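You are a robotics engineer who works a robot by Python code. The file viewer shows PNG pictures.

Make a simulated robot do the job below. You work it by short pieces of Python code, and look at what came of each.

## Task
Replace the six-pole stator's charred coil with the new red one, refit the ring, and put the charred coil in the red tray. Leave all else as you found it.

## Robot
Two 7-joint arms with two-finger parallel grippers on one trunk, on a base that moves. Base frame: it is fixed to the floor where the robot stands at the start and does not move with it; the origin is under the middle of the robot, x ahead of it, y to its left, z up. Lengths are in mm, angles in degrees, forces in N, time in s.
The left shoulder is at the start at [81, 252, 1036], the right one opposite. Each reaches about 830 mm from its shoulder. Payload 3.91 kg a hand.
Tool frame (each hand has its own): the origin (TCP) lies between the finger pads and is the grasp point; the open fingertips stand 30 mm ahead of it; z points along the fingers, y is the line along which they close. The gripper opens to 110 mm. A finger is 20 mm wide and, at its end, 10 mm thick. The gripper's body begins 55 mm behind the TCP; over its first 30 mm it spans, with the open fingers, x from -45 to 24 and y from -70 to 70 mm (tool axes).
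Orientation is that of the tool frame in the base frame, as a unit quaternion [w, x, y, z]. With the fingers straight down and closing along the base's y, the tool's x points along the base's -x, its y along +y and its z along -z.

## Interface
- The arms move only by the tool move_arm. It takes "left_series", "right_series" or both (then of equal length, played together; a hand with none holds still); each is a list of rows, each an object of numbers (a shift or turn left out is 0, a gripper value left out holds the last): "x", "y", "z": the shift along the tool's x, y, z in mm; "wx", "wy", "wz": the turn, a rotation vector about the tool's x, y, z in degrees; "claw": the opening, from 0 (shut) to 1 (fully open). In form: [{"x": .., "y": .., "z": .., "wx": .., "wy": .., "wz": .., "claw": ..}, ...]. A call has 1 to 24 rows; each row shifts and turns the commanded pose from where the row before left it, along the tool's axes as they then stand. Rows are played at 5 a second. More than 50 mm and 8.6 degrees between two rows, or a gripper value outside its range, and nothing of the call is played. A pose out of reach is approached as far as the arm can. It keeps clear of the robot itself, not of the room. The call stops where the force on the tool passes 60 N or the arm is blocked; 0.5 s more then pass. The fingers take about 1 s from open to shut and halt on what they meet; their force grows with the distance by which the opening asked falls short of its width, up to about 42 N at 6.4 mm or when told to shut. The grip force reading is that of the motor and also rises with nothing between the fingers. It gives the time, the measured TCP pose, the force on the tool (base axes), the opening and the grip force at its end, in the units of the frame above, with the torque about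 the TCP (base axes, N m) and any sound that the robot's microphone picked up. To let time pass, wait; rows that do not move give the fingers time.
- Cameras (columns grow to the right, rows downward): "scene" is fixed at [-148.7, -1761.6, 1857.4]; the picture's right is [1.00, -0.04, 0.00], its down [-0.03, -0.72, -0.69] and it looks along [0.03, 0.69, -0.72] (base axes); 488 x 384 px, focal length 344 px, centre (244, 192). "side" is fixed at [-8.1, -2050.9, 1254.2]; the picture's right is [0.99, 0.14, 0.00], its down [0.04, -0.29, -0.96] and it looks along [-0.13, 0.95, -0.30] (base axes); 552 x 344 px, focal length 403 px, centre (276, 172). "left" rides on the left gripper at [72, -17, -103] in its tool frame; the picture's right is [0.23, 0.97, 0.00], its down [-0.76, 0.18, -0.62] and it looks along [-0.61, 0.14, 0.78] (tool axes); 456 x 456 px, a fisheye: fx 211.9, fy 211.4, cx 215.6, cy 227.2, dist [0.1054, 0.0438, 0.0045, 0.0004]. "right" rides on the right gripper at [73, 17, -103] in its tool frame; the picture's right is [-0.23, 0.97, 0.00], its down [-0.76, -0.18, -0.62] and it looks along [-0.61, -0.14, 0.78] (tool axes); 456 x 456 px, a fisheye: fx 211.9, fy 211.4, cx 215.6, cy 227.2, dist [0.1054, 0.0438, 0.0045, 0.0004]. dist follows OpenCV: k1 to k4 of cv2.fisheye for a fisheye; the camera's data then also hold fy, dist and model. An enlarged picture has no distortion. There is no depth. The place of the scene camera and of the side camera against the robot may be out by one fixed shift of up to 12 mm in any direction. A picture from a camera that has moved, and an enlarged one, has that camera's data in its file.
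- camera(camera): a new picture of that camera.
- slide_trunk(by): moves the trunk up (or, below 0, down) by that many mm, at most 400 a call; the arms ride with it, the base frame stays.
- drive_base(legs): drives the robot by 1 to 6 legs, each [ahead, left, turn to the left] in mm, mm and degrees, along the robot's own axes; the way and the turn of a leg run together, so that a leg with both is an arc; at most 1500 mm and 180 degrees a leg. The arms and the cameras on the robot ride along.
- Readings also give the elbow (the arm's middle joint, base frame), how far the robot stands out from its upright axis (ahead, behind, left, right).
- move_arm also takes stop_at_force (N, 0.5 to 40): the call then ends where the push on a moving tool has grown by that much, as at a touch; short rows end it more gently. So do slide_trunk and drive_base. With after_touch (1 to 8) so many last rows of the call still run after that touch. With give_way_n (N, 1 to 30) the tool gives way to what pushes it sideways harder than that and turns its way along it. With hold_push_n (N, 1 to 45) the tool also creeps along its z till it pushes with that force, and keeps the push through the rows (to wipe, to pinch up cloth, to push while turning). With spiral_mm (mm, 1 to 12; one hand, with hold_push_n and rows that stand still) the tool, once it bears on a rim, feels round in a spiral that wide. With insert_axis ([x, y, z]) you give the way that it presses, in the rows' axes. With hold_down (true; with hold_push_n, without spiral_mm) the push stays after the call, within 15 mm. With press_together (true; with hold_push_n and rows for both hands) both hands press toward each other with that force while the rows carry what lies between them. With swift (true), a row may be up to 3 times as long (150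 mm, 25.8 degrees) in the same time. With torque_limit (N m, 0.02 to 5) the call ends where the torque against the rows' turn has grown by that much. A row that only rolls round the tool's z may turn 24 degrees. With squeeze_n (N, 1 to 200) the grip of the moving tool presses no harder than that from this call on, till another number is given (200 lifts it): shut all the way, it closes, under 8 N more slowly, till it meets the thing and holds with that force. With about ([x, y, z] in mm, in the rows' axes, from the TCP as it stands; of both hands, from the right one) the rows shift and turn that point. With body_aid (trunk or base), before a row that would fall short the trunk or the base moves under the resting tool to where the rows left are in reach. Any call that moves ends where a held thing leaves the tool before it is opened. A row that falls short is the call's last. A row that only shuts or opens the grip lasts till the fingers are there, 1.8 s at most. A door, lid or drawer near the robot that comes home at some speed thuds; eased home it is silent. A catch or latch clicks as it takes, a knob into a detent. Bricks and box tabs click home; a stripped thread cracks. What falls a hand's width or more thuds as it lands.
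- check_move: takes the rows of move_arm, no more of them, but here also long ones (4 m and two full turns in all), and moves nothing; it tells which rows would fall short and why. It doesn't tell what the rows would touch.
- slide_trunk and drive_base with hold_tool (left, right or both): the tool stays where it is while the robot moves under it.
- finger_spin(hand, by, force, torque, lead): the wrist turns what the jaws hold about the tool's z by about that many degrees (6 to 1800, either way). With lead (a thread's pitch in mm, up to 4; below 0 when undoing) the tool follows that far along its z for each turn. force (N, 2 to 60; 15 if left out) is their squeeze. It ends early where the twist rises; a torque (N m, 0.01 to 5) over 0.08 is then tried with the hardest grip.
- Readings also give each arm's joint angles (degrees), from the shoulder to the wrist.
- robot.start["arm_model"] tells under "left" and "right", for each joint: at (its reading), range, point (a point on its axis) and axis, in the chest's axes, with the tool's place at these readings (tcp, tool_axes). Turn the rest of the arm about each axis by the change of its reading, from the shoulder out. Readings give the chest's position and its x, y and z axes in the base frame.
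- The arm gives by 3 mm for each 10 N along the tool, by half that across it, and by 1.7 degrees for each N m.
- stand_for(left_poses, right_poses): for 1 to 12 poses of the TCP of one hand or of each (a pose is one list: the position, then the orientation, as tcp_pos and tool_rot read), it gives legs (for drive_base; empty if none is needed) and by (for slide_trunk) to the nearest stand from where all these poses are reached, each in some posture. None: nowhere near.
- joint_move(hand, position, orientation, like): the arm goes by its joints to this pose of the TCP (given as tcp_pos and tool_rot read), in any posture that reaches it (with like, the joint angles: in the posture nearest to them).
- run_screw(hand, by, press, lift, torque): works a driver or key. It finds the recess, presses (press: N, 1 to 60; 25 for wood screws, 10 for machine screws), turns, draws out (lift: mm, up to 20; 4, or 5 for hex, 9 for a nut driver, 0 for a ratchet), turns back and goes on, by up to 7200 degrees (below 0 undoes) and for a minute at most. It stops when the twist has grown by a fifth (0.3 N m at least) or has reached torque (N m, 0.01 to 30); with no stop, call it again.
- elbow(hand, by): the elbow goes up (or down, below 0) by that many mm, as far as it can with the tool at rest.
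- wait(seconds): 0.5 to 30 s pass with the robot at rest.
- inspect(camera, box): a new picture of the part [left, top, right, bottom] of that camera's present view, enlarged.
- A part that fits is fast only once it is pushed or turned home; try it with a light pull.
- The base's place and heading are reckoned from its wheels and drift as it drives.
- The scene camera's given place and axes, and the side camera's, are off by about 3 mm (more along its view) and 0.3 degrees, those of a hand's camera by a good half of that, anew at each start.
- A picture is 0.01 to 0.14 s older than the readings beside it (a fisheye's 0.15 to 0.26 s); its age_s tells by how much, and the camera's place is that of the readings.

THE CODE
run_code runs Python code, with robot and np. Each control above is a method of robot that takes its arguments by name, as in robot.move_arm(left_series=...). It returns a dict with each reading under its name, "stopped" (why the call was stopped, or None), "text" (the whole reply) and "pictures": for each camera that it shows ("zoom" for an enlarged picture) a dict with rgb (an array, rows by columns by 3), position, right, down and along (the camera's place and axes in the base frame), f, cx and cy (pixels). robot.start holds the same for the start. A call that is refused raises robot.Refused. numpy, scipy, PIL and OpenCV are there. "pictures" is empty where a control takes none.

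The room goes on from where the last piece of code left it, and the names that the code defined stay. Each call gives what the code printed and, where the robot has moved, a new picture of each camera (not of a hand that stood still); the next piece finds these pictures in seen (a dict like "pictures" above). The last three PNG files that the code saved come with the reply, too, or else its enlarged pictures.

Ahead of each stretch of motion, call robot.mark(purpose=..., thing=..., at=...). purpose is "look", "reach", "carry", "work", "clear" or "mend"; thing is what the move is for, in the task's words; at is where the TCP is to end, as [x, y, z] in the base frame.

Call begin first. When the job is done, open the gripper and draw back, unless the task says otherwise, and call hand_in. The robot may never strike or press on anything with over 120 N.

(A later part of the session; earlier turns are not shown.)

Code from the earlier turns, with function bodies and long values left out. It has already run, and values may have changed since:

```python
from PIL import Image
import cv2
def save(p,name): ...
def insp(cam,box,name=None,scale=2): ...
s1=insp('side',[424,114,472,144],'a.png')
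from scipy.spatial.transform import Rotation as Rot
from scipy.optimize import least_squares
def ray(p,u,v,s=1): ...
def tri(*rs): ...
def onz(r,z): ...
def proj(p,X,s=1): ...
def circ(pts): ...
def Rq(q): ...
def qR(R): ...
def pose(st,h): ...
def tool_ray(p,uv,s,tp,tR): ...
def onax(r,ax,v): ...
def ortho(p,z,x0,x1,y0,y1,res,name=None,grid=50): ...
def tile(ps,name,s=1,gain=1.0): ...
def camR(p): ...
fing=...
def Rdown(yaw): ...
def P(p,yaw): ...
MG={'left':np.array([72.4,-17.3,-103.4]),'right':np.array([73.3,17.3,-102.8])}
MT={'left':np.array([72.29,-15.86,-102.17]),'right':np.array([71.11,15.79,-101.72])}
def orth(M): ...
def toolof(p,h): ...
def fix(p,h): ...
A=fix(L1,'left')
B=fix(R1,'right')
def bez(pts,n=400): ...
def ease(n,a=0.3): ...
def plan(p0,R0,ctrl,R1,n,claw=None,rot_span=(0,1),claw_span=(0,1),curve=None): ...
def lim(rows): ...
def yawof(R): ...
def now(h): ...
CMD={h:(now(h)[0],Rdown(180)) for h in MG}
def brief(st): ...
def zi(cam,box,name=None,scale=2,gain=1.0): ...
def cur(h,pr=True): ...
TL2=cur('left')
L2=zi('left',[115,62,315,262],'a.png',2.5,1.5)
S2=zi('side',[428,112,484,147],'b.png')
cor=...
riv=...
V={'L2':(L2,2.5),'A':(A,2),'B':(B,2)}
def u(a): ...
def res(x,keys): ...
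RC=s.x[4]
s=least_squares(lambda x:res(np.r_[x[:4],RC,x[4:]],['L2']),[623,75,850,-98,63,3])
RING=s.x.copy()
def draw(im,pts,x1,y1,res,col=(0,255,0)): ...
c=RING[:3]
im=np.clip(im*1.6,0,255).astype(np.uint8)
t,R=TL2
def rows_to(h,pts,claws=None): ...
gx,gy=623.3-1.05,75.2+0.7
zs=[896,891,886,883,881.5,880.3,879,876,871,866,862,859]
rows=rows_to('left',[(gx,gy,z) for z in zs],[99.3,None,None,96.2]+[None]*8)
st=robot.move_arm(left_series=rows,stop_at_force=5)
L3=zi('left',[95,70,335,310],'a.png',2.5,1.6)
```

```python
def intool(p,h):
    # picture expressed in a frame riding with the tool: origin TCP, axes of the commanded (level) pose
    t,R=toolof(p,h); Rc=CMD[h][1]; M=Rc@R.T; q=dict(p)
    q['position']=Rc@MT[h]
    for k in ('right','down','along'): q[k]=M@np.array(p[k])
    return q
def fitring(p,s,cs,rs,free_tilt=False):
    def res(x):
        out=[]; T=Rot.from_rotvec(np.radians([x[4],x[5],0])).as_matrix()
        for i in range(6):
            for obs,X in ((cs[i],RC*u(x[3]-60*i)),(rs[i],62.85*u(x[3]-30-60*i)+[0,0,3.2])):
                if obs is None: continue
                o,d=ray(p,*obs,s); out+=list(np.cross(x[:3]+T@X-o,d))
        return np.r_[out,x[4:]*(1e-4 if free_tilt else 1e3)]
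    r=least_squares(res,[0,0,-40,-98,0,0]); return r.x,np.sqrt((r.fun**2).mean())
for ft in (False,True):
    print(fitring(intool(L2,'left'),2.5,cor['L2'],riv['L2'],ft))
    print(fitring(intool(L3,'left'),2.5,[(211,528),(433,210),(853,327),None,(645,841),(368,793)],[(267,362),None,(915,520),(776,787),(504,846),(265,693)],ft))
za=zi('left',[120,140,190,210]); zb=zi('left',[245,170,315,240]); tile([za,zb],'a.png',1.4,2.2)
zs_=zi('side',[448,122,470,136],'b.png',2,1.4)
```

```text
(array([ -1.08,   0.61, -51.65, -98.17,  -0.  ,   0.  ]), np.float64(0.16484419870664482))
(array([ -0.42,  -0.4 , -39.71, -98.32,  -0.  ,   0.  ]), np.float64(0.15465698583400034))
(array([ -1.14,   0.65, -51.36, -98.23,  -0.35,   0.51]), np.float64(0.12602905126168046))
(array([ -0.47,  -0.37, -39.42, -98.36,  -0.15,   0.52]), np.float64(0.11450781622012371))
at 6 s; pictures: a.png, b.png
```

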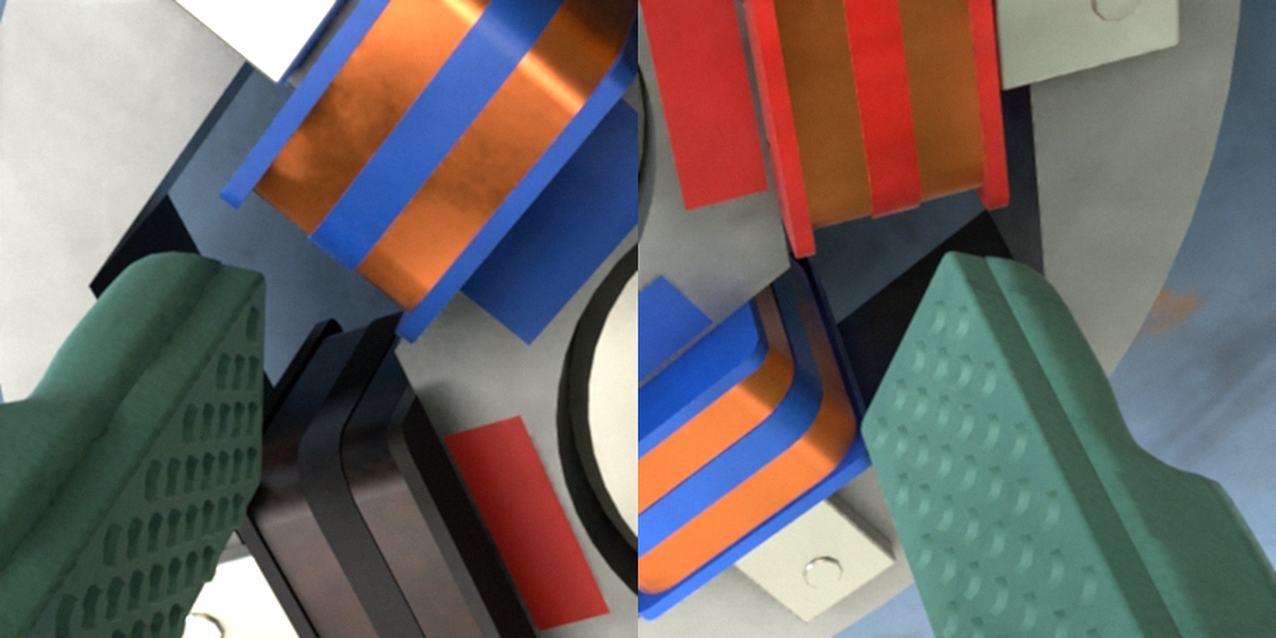

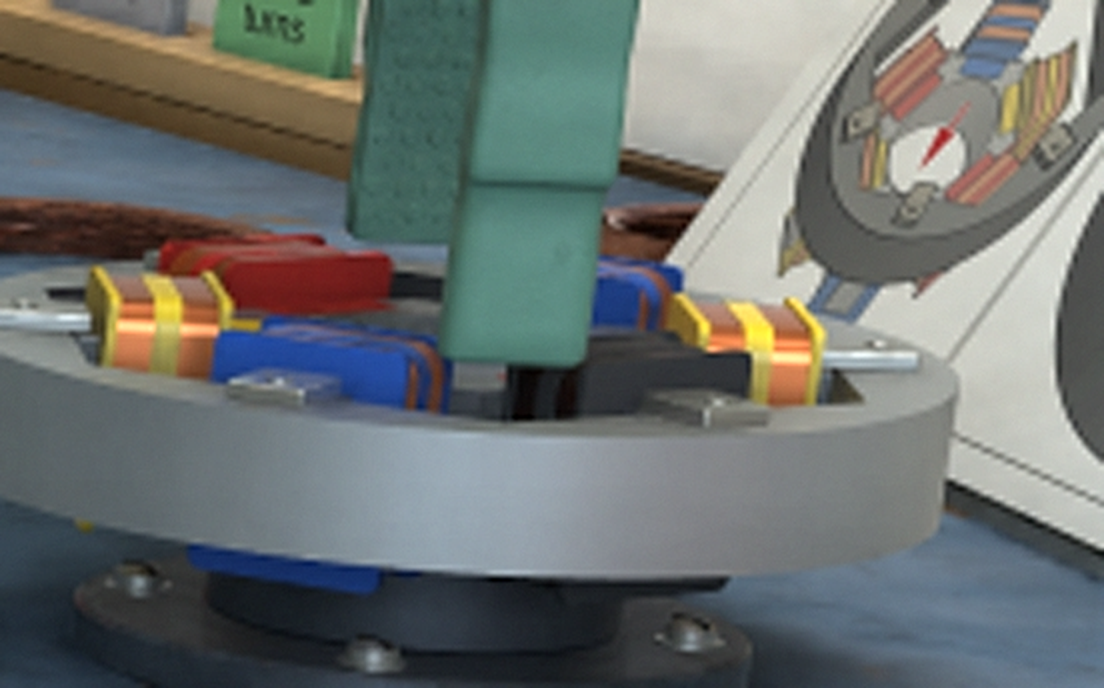

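```python
print({a:b for a,b in zs_.items() if a!='rgb'})
# outer radius relative to RC from L2
pts=[onz(ray(L2,*uv,2.5),RING[2]) for uv in [(106,590),(140,425),(300,228),(570,151),(800,205),(960,368),(1035,600),(1000,775),(570,1049),(760,1006),(330,982),(230,895)]]
print(circ(pts))
c=np.array([617,75,845.])
for p,a,b in ((s1,(362,400),(1089,440)),(S2,(233,375),(856,410))):
    print([np.linalg.norm(np.cross((c-o)*[1,1,0],d*[1,1,0]/np.linalg.norm(d[:2]))) for o,d in (ray(p,*a,2),ray(p,*b,2))])
e1=zi('side',[432,120,462,140]); e2=zi('side',[455,120,485,140]); tile([e1],'a.png',2,1.5); tile([e2],'b.png',2,1.5)
```

```text
{'position': array([   -8.1, -2050.9,  1254.2]), 'right': array([0.99, 0.14, 0.  ]), 'down': array([ 0.04, -0.29, -0.96]), 'along': array([-0.13,  0.95, -0.3 ]), 'f': 6445.2, 'cx': -2652.0, 'cy': 860.0, 'age_s': 0.046}
(array([621.38,  75.87]), np.float64(73.78111703368867), array([ 0.05,  0.26,  0.51, -0.07,  0.3 , -0.9 , -0.07,  0.38,  0.83,
       -0.34,  0.18, -1.16]))
[np.float64(72.90711258408874), np.float64(75.13287574525486)]
[np.float64(72.89505563886098), np.float64(75.09741855349773)]
at 6 s; pictures: a.png, b.png
```

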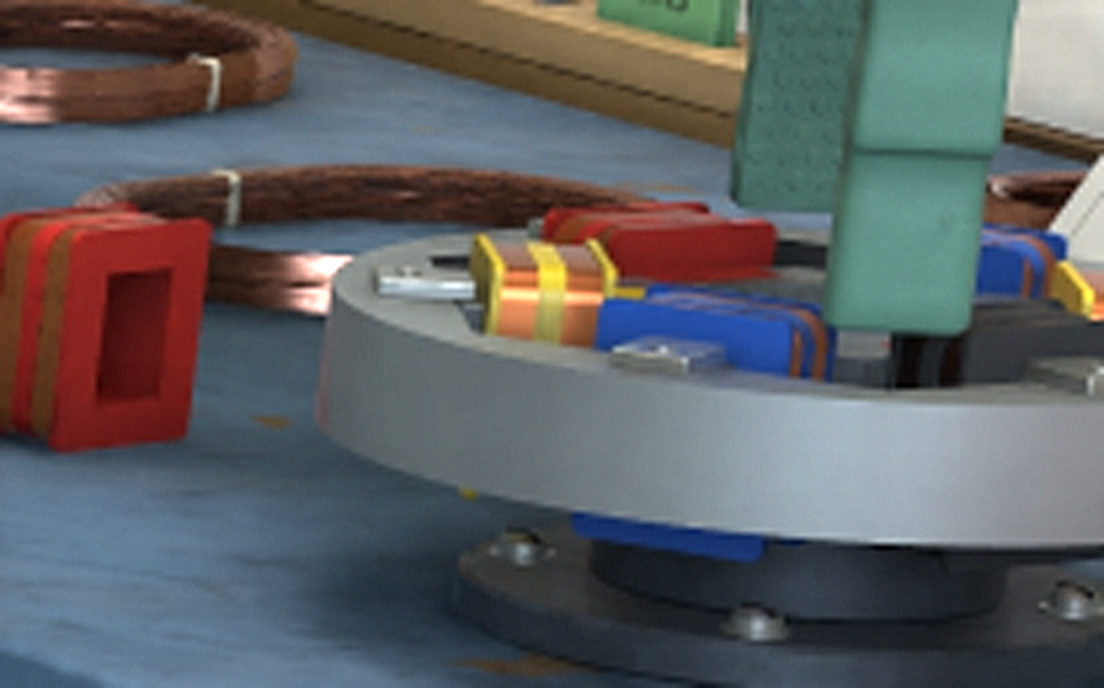

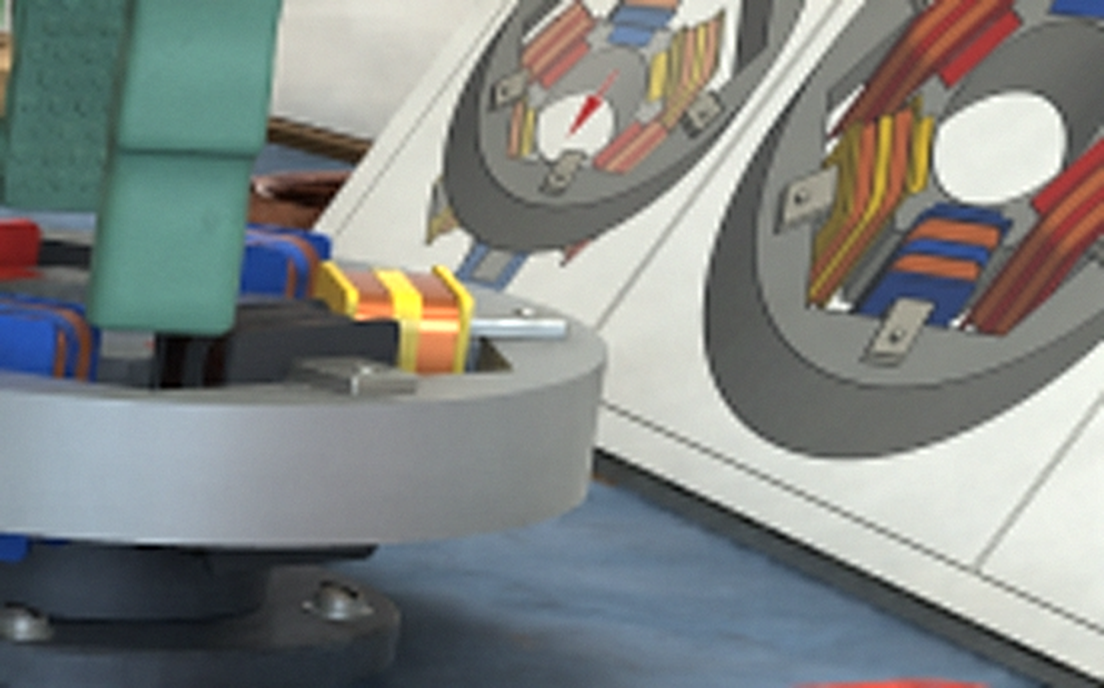

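```python
def big(p,s,gain=1.0):
    im=Image.fromarray(np.clip(np.asarray(p['rgb']).astype(float)*gain,0,255).astype(np.uint8)); return np.array(im.resize((int(im.width*s),int(im.height*s)),Image.LANCZOS))
def pl(im,p,s,pts,col=(0,255,0),closed=True):
    cv2.polylines(im,[np.round(proj(p,pts,s)*16).astype(np.int32)],closed,col,1,cv2.LINE_AA,4)
Z=np.array([0,0,1.])
def model(im,p,s,c,th,tcp,R,gap,ct=7.5):
    pl(im,p,s,[c+74*u(a) for a in range(0,360,5)],(255,255,0))
    pl(im,p,s,[c+RC*u(th+60*i) for i in range(6)],(255,255,0))
    for i in range(6):
        a=th+30+60*i
        pl(im,p,s,[c+r*u(a)+t*u(a+90)+ct*Z for r,t in ((35,15),(53,15),(53,-15),(35,-15))],(0,255,255))
    for sy in (1,-1): pl(im,p,s,[tcp+R@np.array([a,sy*(gap/2+b),30]) for a,b in ((10,0),(-10,0),(-10,10),(10,10))],(255,0,255))
obs=[(e1,(398,272),-188),(e1,(660,343),-128),(e2,(363,366),-68),(e2,(522,310),-8)]
def res(x):
    out=[]
    for p,uv,a in obs:
        o,d=ray(p,*uv,2); out+=list(np.cross(np.array([x[0],75,x[1]])+x[2]*u(a+x[3])+3.2*Z-o,d))
    return out
r=least_squares(res,[617,857,62.8,0]); print(r.x,np.abs(r.fun).max())
cs=np.array([r.x[0],75,r.x[1]]); rel=np.array([-0.42,-0.4,-39.71])
im=big(zs_,2,1.4); model(im,zs_,2,cs,-98.3,cs-rel,CMD['left'][1],96.1); Image.fromarray(im).save('a.png')
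p=intool(L3,'left'); im=big(p,2.5,1.8); model(im,p,2.5,rel,-98.3,np.zeros(3),CMD['left'][1],96.1); Image.fromarray(im).save('b.png')
```

```text
[616.52 857.99  63.31   0.89] 0.32101344141290156
at 6 s; pictures: a.png, b.png
```

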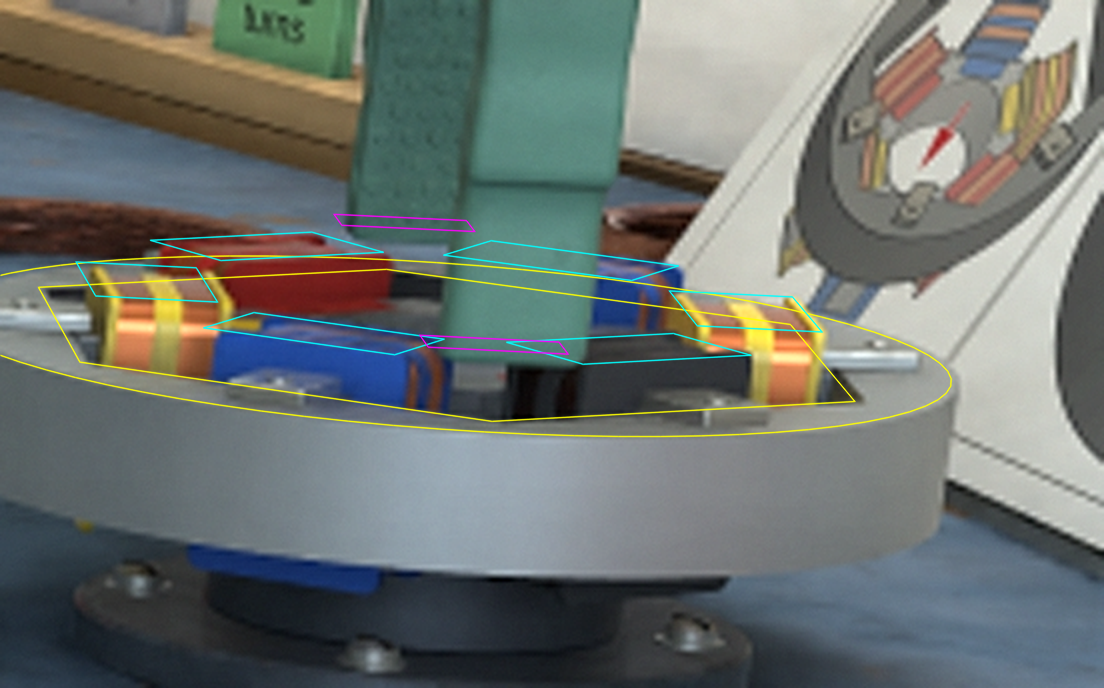

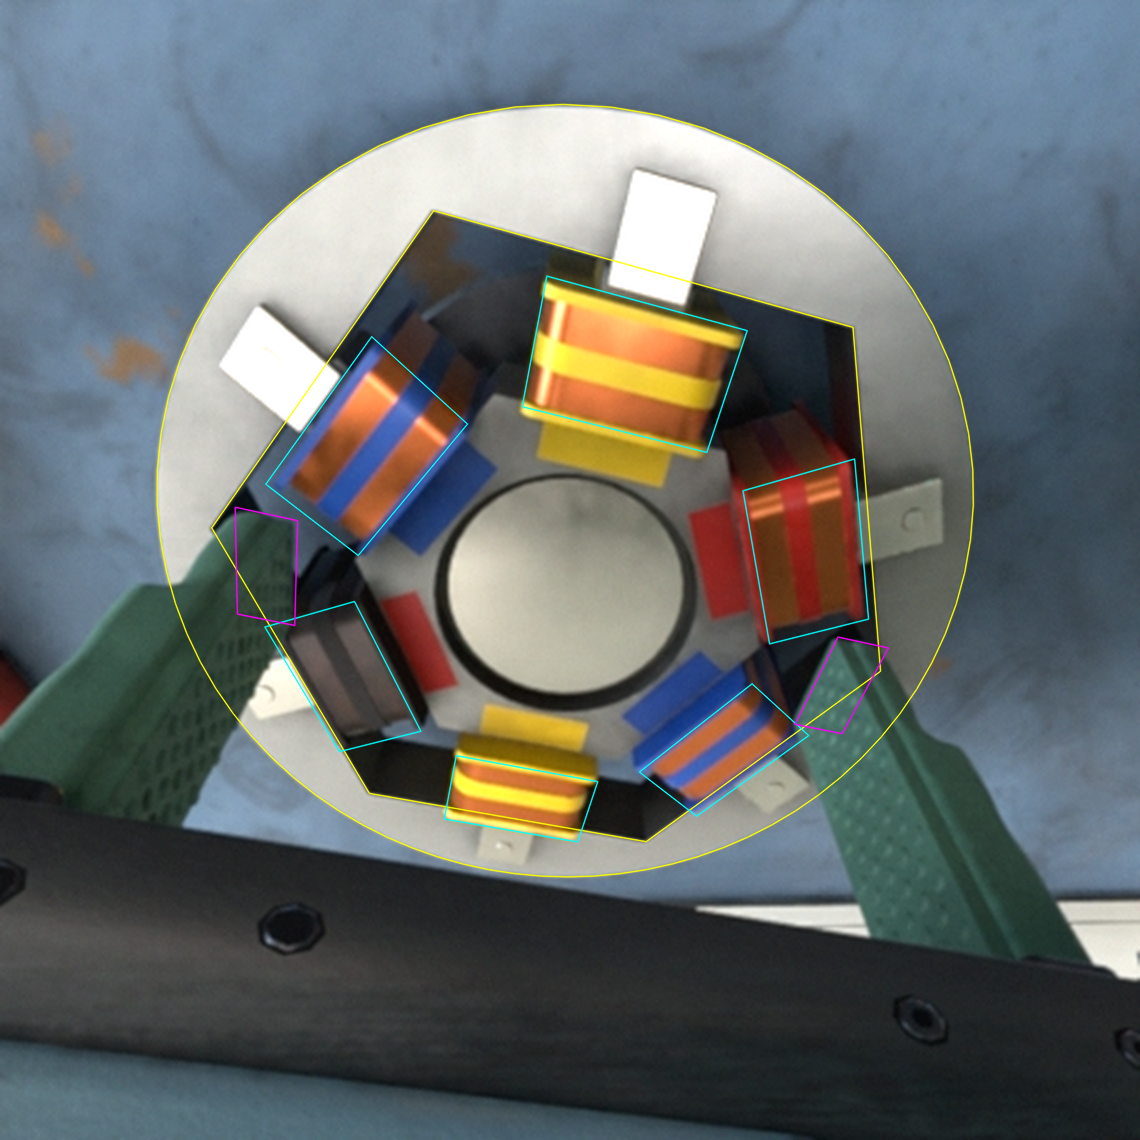

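```python
from scipy.ndimage import map_coordinates,gaussian_filter1d
def edge_h(p,x,y,s=2,w=14,hh=6):
    im=np.asarray(p['rgb']).astype(float); xs=np.arange(x-w,x+w,0.25)
    pr=np.mean([[map_coordinates(im[:,:,c],[np.full(xs.size,(yy+.5)/s-.5),(xs+.5)/s-.5],order=1) for c in range(3)] for yy in np.arange(y-hh,y+hh+1,1.)],0)
    g=np.linalg.norm(gaussian_filter1d(pr,6,axis=1,order=1),axis=0); return xs[np.argmax(g)]
def lat(p,x,y,c,s=2):
    o,d=ray(p,x,y,s); d=d[:2]/np.linalg.norm(d[:2]); v=(c-o)[:2]; return d[0]*v[1]-d[1]*v[0]
E={}
for n,p,x,y in [('ringL',e1,322,350),('ringR',e2,598,420),('nearL',e1,829,290),('nearR',e1,972,290),('farL',e1,733,170),('nearL2',e2,92,290),('nearR2',e2,237,290),('nearLhi',e1,838,190),('nearRhi',e1,983,190),('nearLtop',e1,857,90),('nearRtop',e1,1008,90)]:
    xe=edge_h(p,x,y); E[n]=lat(p,xe,y,cs); print(n,xe,round(E[n],2))
o,d=ray(e1,830,290,2); va=np.degrees(np.arctan2(d[1],d[0])); print(va)
sn=np.sin(np.radians(81.9-va)); cn=np.cos(np.radians(81.9-va))
print('expected nearL',48.05*sn-10*cn,'nearR',57*sn+10*cn,'farL',-57*sn-10*cn)
```

```text
ringL 321.5 -72.75
ringR 597.0 75.05
nearL 833.5 1.27
nearR 974.75 21.6
farL 730.25 -15.99
nearL2 97.5 1.27
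nearR2 239.0 21.64
nearLhi 849.0 1.58
nearRhi 992.0 22.11
nearLtop 860.25 1.27
nearRtop 1007.5 22.37
73.60679835130938
expected nearL -2.9647552850720214 nearR 18.117040087800913 farL -18.117040087800913
at 6 s; pictures: none, as the robot has not moved
```

```python
MT={'left':np.array([73.5,-16.05,-103.7]),'right':np.array([72.3,15.97,-103.25])}
def tray_(p,h,uv,s):
    t,R=toolof(p,h); o,d=ray(p,*uv,s); return MT[h],R.T@d
for p,uv in [(za,(266,272)),(za,(263,487)),(zb,(945-638.4,250)),(zb,(861-638.4,430))]: print(onax(tray_(p,'left',uv,1.4),2,30))
for p,uv,_ in fing['left']: print('start',onax(tray_(p,'left',uv,1),2,30))
c3=[(211,528),(433,210),(853,327),None,(645,841),(368,793)]; r3=[(267,362),None,(915,520),(776,787),(504,846),(265,693)]
print(fitring(intool(L3,'left'),2.5,c3,r3))
```

```text
[ 10.08 -48.97  30.  ]
[ -9.78 -48.76  30.  ]
[ 9.92 47.97 30.  ]
[-9.58 48.32 30.  ]
start [ 10.03 -55.9   30.  ]
start [ -9.46 -56.03  30.  ]
start [ 9.96 55.35 30.  ]
start [-9.36 55.29 30.  ]
(array([ -1.64,  -0.42, -38.18, -98.32,  -0.  ,   0.  ]), np.float64(0.1546569858339991))
at 6 s; pictures: none, as the robot has not moved
```

```python
MT['left'][1]=-15.7
CMD['left']=(np.array([gx,gy,888.2]),CMD['left'][1])
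gx-=1.6; gy-=0.05
zs=[888.2,887.5,885.5,883,880.5,878,874,869,864,860]
robot.mark(purpose='reach',thing='ring',at=[gx,gy,860])
st=robot.move_arm(left_series=rows_to('left',[(gx,gy,z) for z in zs]),stop_at_force=6)
if not st['stopped']: CMD['left']=(np.array([gx,gy,860.]),CMD['left'][1])
brief(st); TL4=cur('left')
L4=zi('left',[95,70,335,310],'a.png',2.5,1.6)
S4=zi('side',[441,117,476,139],'b.png',2,1.4)
```

```text
t 8.4 stopped: stopped in row 8 (left hand): the force on the tool changed by as much as was asked; the commanded pose now lies on the row's line, as far along as the tool got
left [621.6  75.  878.4] yaw 172.09 F [1.0, -0.1, 0.1] M [-0.03, -0.02, 0.0] gap 96.1 gf 0.0 q [130.7, 13.7, -92.8, 98.1, -83.5, 88.0, -103.7] elb [562.8, 376.6, 1074.0]
right [ 618.9 -139.7  999.2] yaw 112.02 F [-0.1, 1.0, -0.1] M [-0.01, 0.02, -0.01] gap 38.4 gf 0.2 q [141.2, 47.1, -84.9, 109.6, -72.5, 102.4, -47.1] elb [467.8, -400.3, 1112.9]
  > left joints allow a turn about the tool's z of: [60.0, -280.0]
  > stopped in row 8 (left hand): the force on the tool changed by as much as was asked; the commanded pose now lies on the row's line, as far along as the tool got
left cam-tcp [620.34  74.79 877.75] yaw 171.98 lean [0.19 0.03] cmd [622.25  75.9  888.2 ] 171.90
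at 8 s; pictures: scene, left, side, a.png, b.png
```

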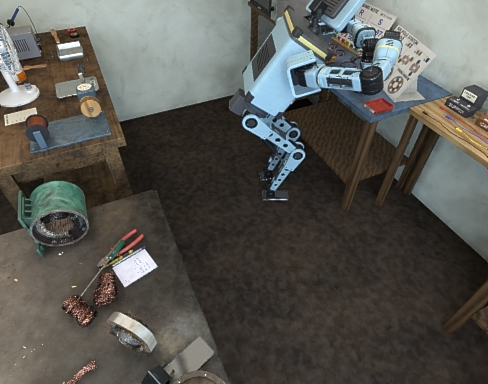

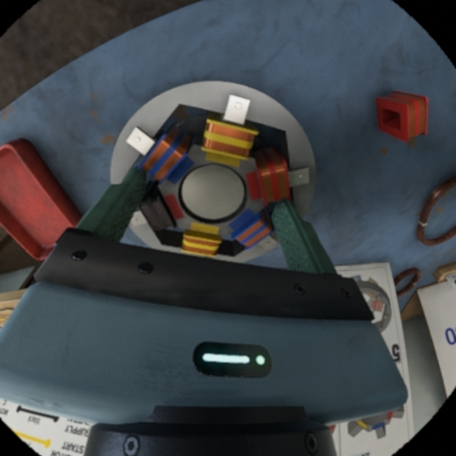

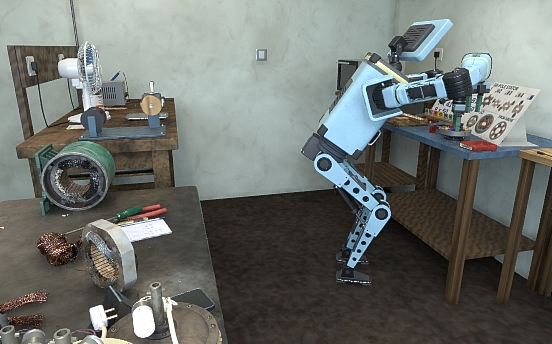

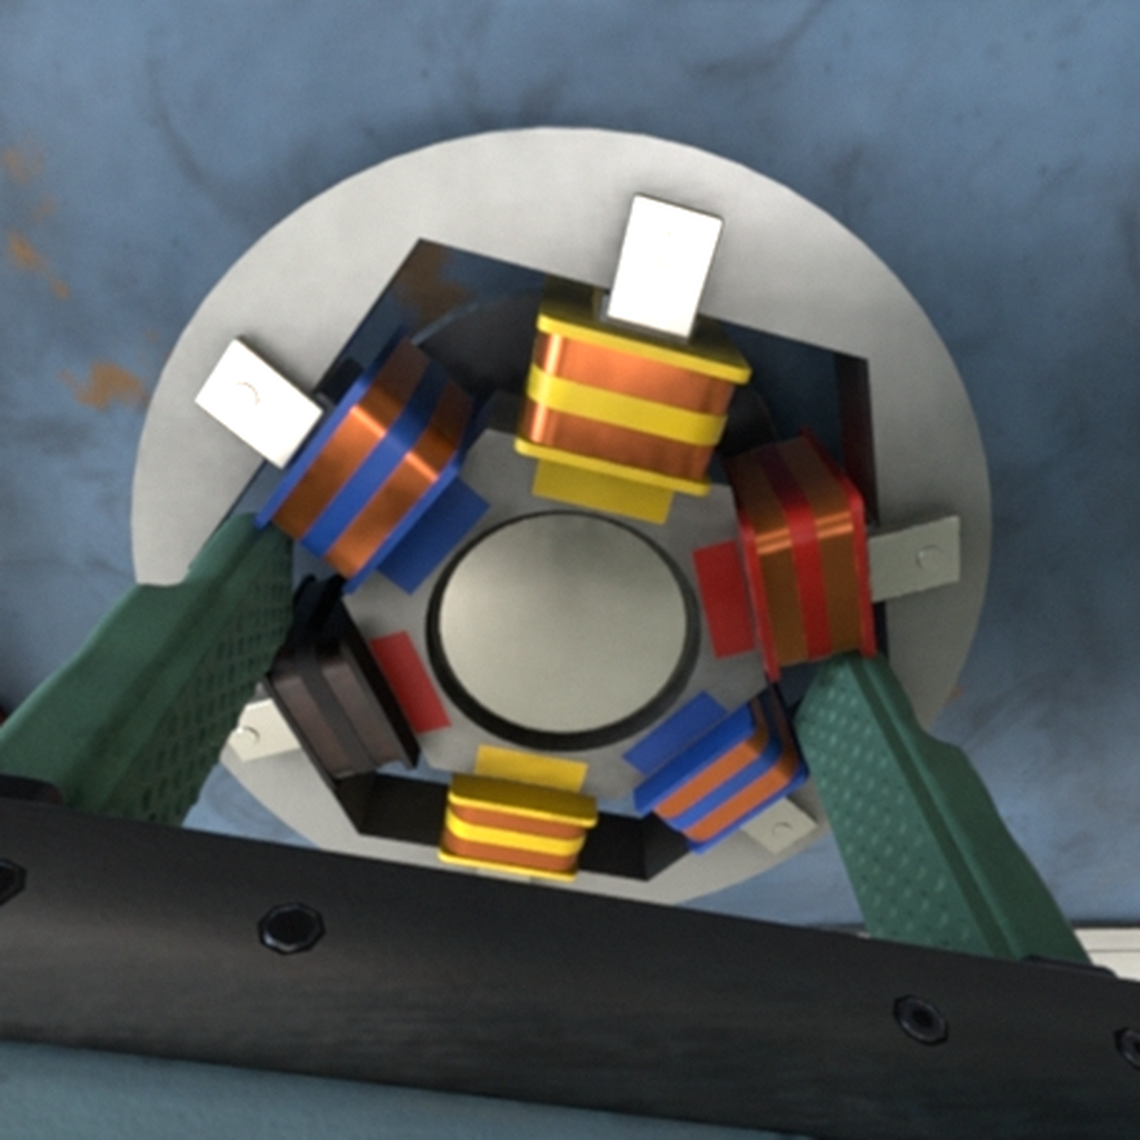

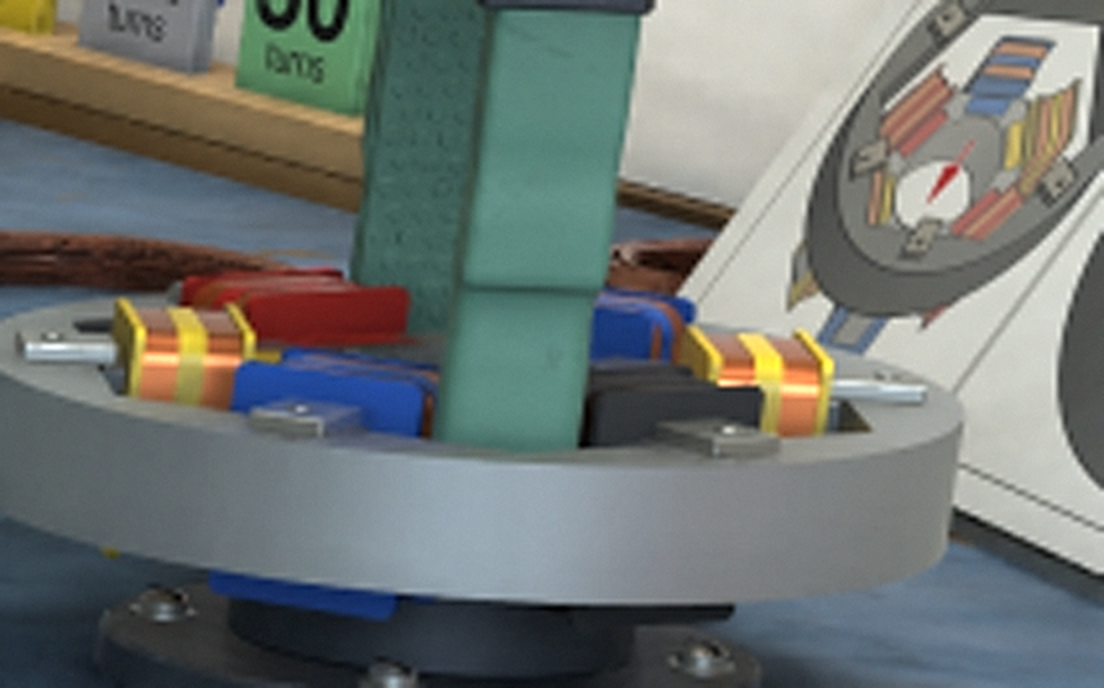

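```python
c4=[None,(419,238),(868,358),None,(647,880),(360,833)]; r4=[(248,394),None,(928,557),(783,828),None,(248,735)]
x,e=fitring(intool(L4,'left'),2.5,c4,r4); print(x,e)
za=zi('left',[100,140,180,220]); zb=zi('left',[245,170,325,250]); tile([za,zb],'a.png',1.4,2.2)
p=intool(L4,'left')
im=ortho(p,x[2]+7.3,-80,80,-80,80,0.15,grid=0); im=np.clip(im*1.8,0,255).astype(np.uint8)
draw(im,[x[:3]+RC*u(x[3]+60*i) for i in range(6)],80,80,0.15,(255,255,0))
for sy in (1,-1): draw(im,[CMD['left'][1]@np.array([a,sy*b,40]) for a,b in ((10,48),(-10,48),(-10,58),(10,58))],80,80,0.15)
Image.fromarray(im).save('b.png')
```

```text
[  0.59  -0.23 -27.37 -98.19  -0.     0.  ] 0.1425956864021605
at 8 s; pictures: a.png, b.png
```

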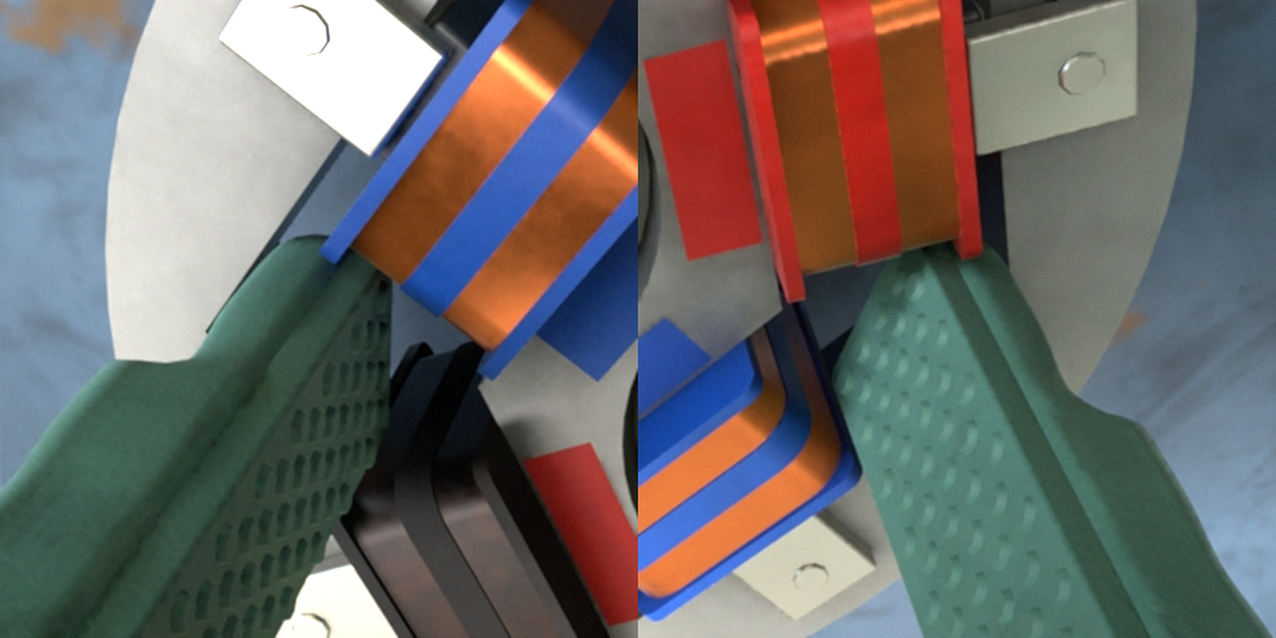

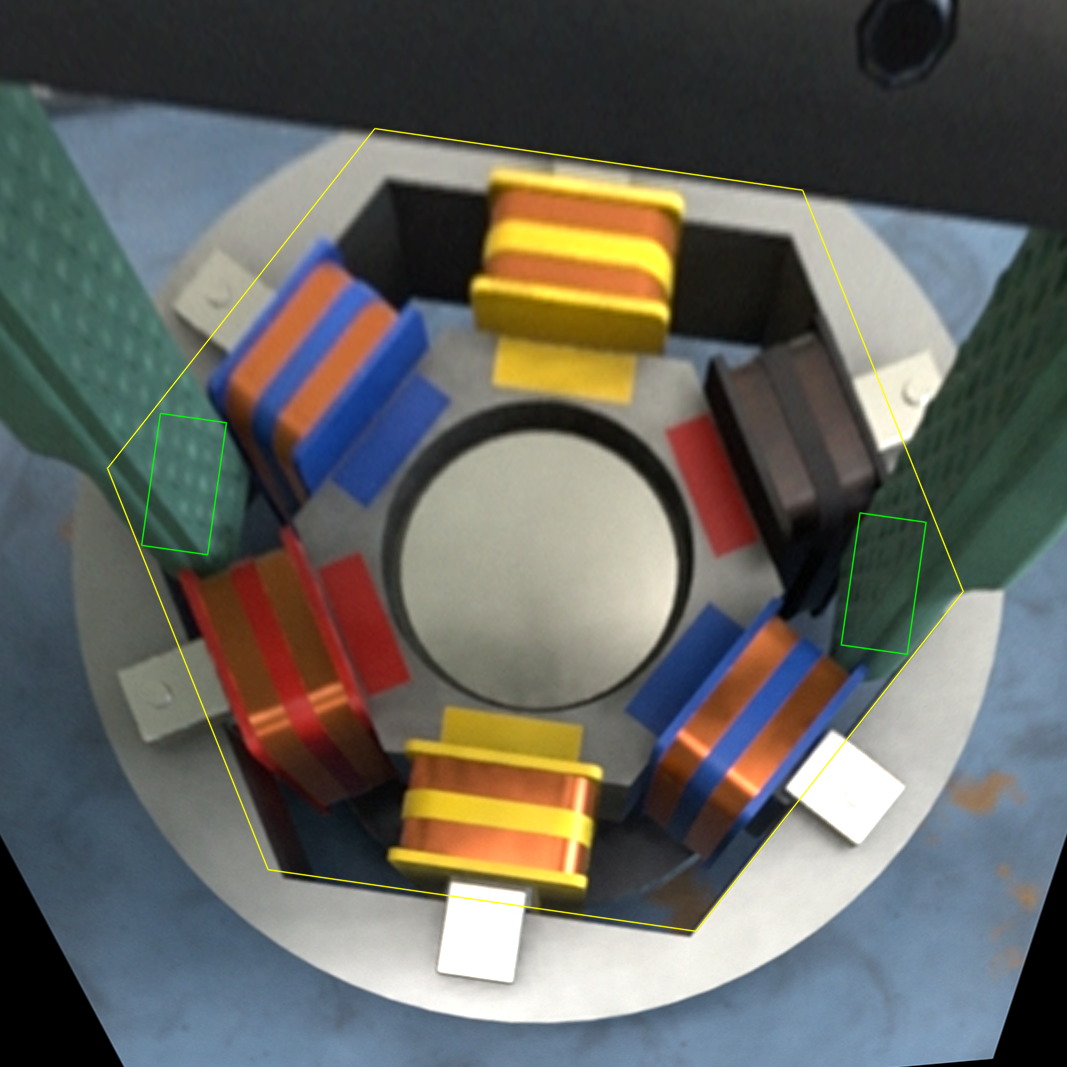

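```python
CMD['left']=(np.array([gx,gy,877.4]),CMD['left'][1])
gx+=0.6; gy-=0.2
zs=[877.4,877,875.5,873,869,864.5,861]
robot.mark(purpose='reach',thing='ring',at=[gx,gy,861])
st=robot.move_arm(left_series=rows_to('left',[(gx,gy,z) for z in zs],[93.0]+[None]*6),stop_at_force=10,squeeze_n=3)
if not st['stopped']: CMD['left']=(np.array([gx,gy,861.]),CMD['left'][1])
brief(st); TL5=cur('left')
L5=zi('left',[95,70,335,310],'a.png',2.5,1.6)
S5=zi('side',[441,117,476,139],'b.png',2,1.4)
```

```text
t 10.1 stopped: None
left [622.   76.2 862. ] yaw 172.09 F [0.4, 0.1, -0.1] M [0.0, 0.04, 0.02] gap 92.8 gf 0.3 q [129.2, 13.6, -93.8, 98.1, -85.1, 86.9, -103.8] elb [559.7, 376.9, 1067.2]
right [ 618.9 -139.8  999.2] yaw 112.02 F [0.5, 0.8, 0.2] M [0.0, 0.0, 0.01] gap 38.4 gf 0.1 q [141.2, 47.1, -84.9, 109.6, -72.5, 102.4, -47.1] elb [467.8, -400.3, 1112.9]
  > left joints allow a turn about the tool's z of: [60.0, -280.0]
left cam-tcp [621.81  75.36 861.58] yaw 172.03 lean [0.06 0.04] cmd [621.25  75.65 861.  ] 171.90
at 10 s; pictures: scene, left, side, a.png, b.png
```

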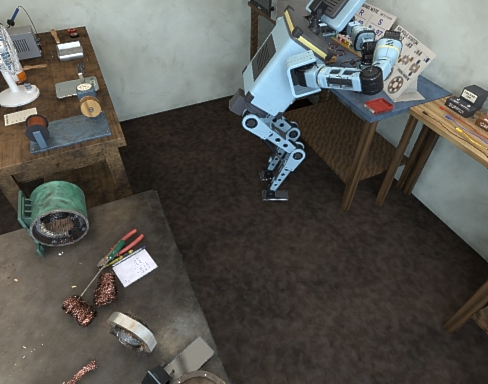

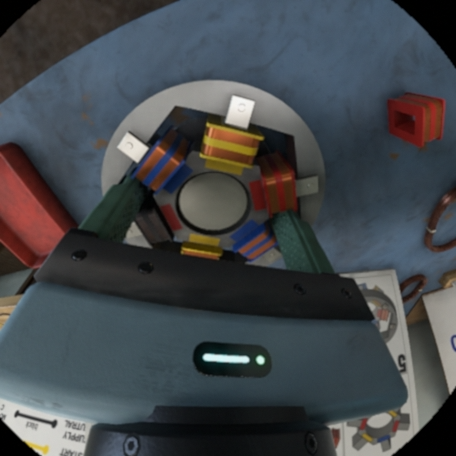

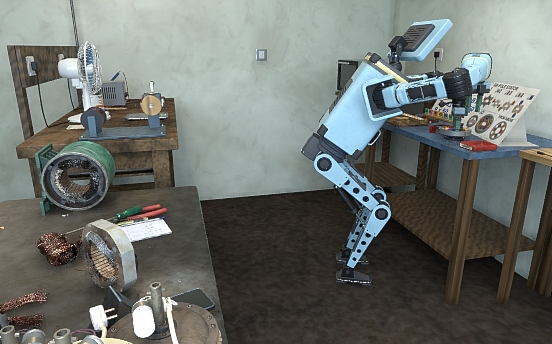

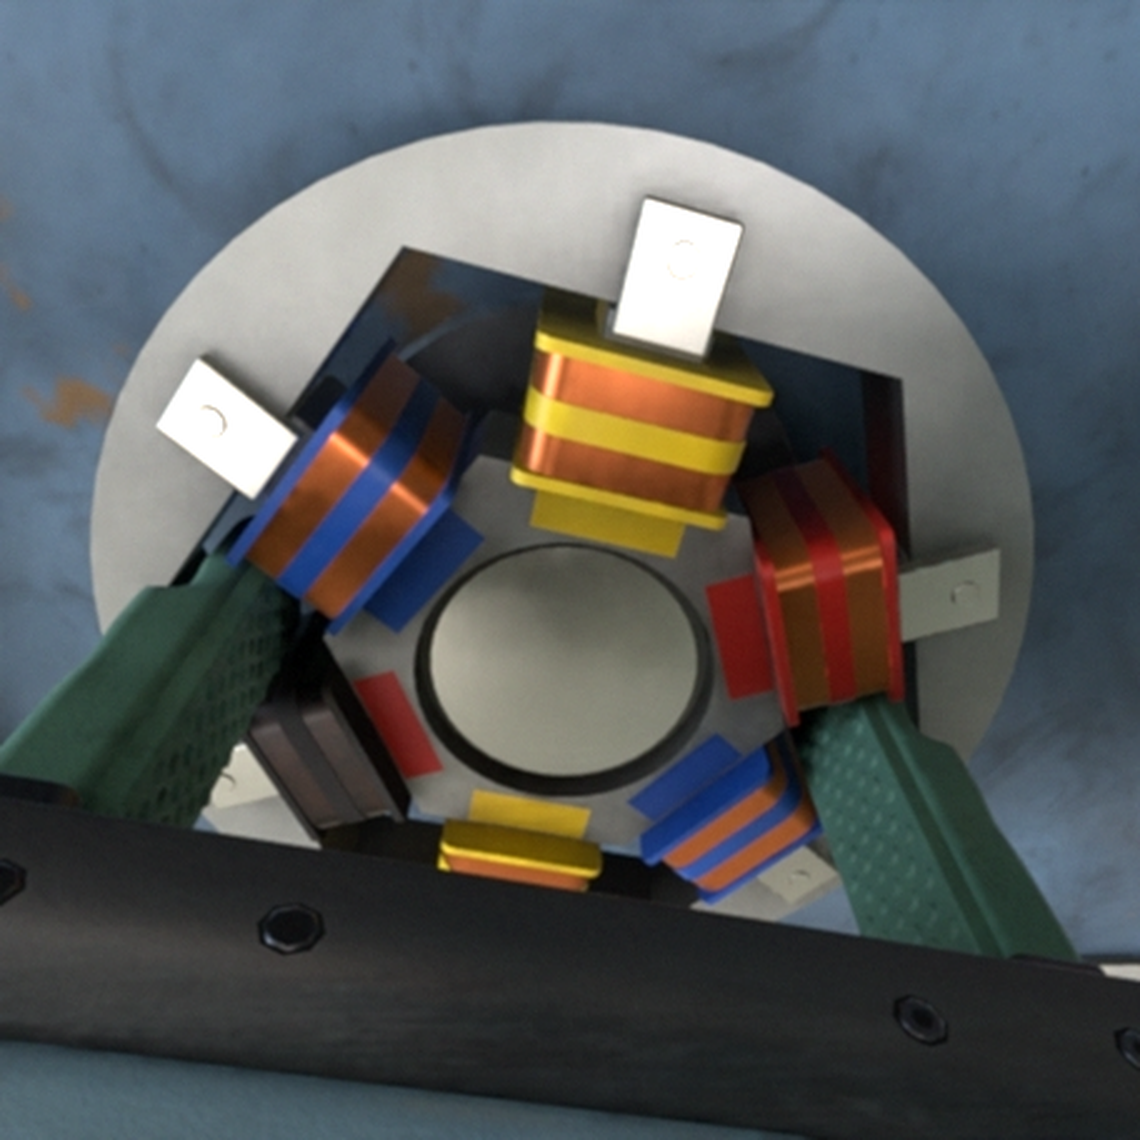

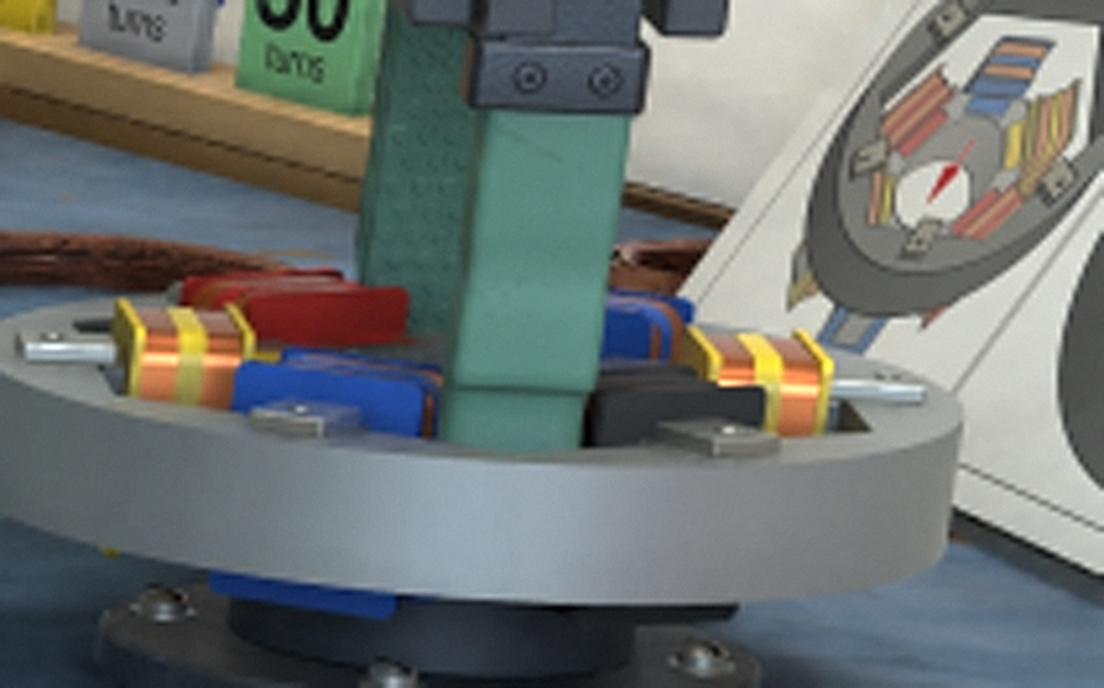

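```python
c5=[None,(404,246),(903,378),None,None,None]; r5=[(211,422),(683,260),(964,594),(798,877),None,None]
print(fitring(intool(L5,'left'),2.5,c5,r5))
robot.mark(purpose='reach',thing='ring',at=[gx,gy,861])
st=robot.move_arm(left_series=[{'claw':104/110}],squeeze_n=200)
brief(st)
L6=zi('left',[95,70,335,310],'a.png',2.5,1.6)
```

```text
(array([ -0.07,  -0.08, -12.53, -98.19,  -0.  ,   0.  ]), np.float64(0.1299502439902479))
t 15.3 stopped: None
left [622.   76.2 861.7] yaw 172.09 F [-0.7, 0.1, -0.9] M [-0.02, -0.05, 0.02] gap 99.8 gf 0.1 q [129.2, 13.6, -93.8, 98.1, -85.1, 86.9, -103.8] elb [559.7, 376.9, 1067.2]
right [ 618.8 -139.8  999.2] yaw 112.02 F [-0.2, 0.8, 0.9] M [0.03, 0.05, -0.03] gap 38.4 gf 0.1 q [141.2, 47.1, -84.9, 109.6, -72.5, 102.4, -47.1] elb [467.8, -400.3, 1112.9]
  > left joints allow a turn about the tool's z of: [60.0, -280.0]
at 15 s; pictures: scene, left, side, a.png
```

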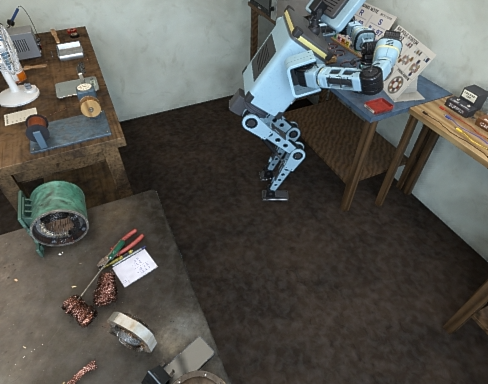

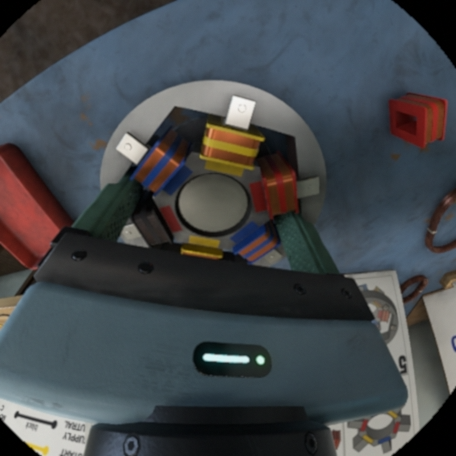

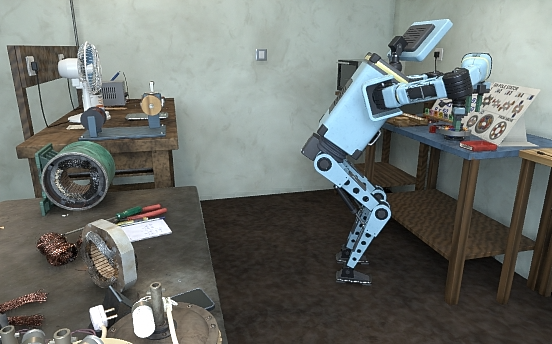

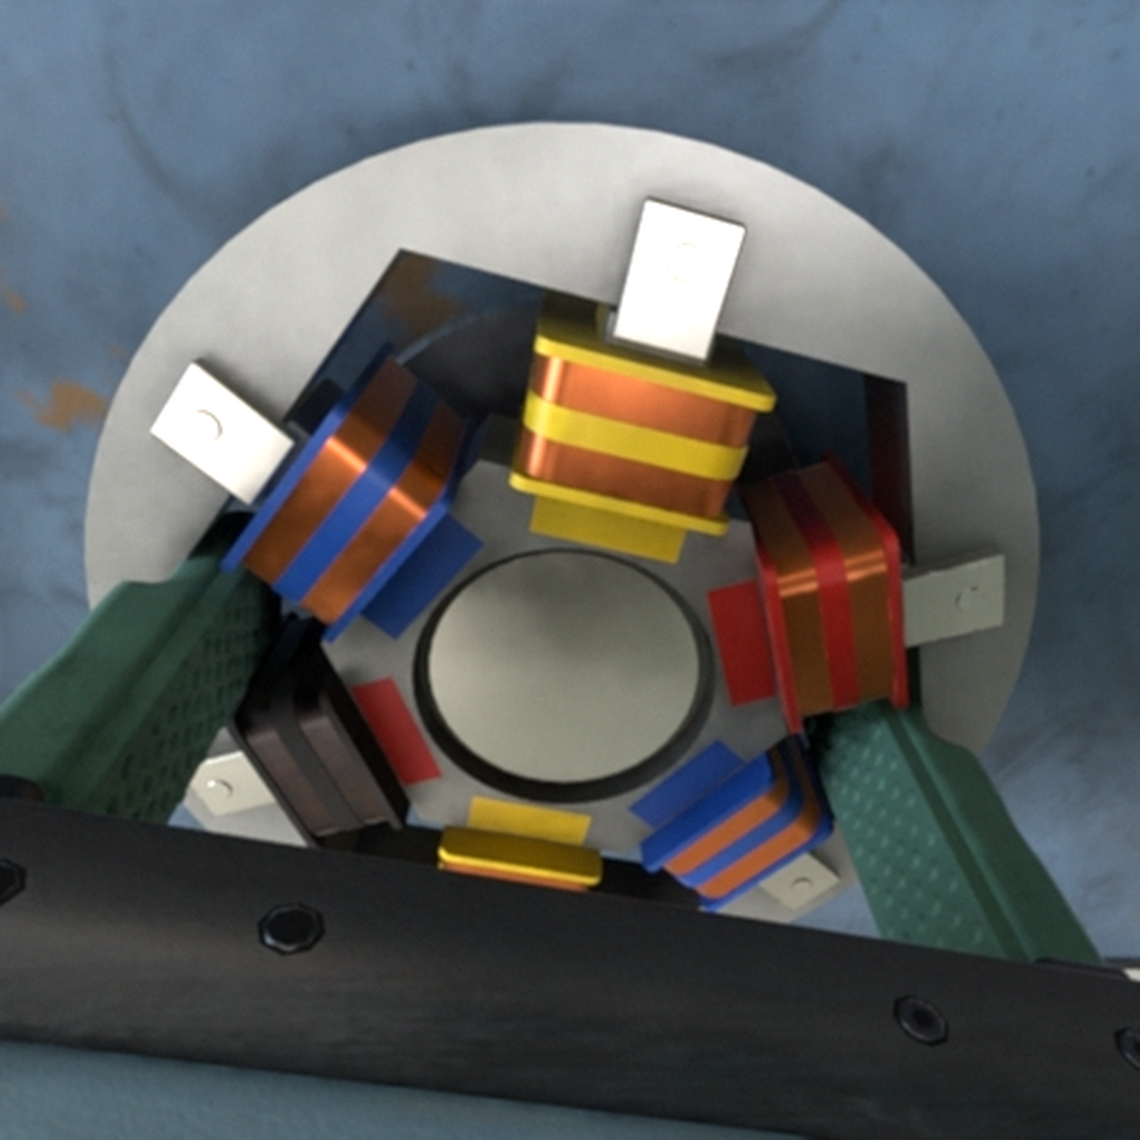

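```python
c6=[None,(401,249),(907,382),None,None,None]; r6=[(207,426),(686,261),(969,599),(802,884),None,(219,789)]
RG,e=fitring(intool(L6,'left'),2.5,c6,r6); print(RG,e)
HOME=CMD['left'][0].copy(); QHOME=st['left_joint angles']
zs=[862.5,865.5,869.5,874,879,884,889,894,898,901]
robot.mark(purpose='carry',thing='ring',at=[gx,gy,901])
st=robot.move_arm(left_series=rows_to('left',[(gx,gy,z) for z in zs]),stop_at_force=25)
if not st['stopped']: CMD['left']=(np.array([gx,gy,901.]),CMD['left'][1])
brief(st)
import time; time.sleep(0.5)
S7=zi('side',[435,110,483,140],'b.png',2,1.4)
TL7=cur('left')
L7=zi('left',[95,70,335,310],'a.png',2.5,1.6)
```

```text
[ -0.14  -0.02 -10.45 -98.11  -0.     0.  ] 0.1254815681080336
t 17.7 stopped: None
left [621.3  75.3 899. ] yaw 172.09 F [0.6, 0.7, -10.7] M [0.01, -0.01, -0.01] gap 99.7 gf 0.1 q [132.1, 13.6, -90.9, 97.5, -81.8, 90.1, -104.1] elb [559.3, 374.2, 1085.3]
right [ 619.3 -139.8  999. ] yaw 112.02 F [0.4, -0.2, 0.2] M [0.03, -0.01, 0.01] gap 38.4 gf 0.0 q [141.2, 47.1, -84.9, 109.6, -72.4, 102.4, -47.1] elb [467.8, -400.3, 1112.9]
  > left joints allow a turn about the tool's z of: [60.0, -300.0]
left cam-tcp [620.28  75.   899.05] yaw 171.93 lean [0.04 0.02] cmd [621.25  75.65 901.  ] 171.90
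at 18 s; pictures: scene, left, side, b.png, a.png
```

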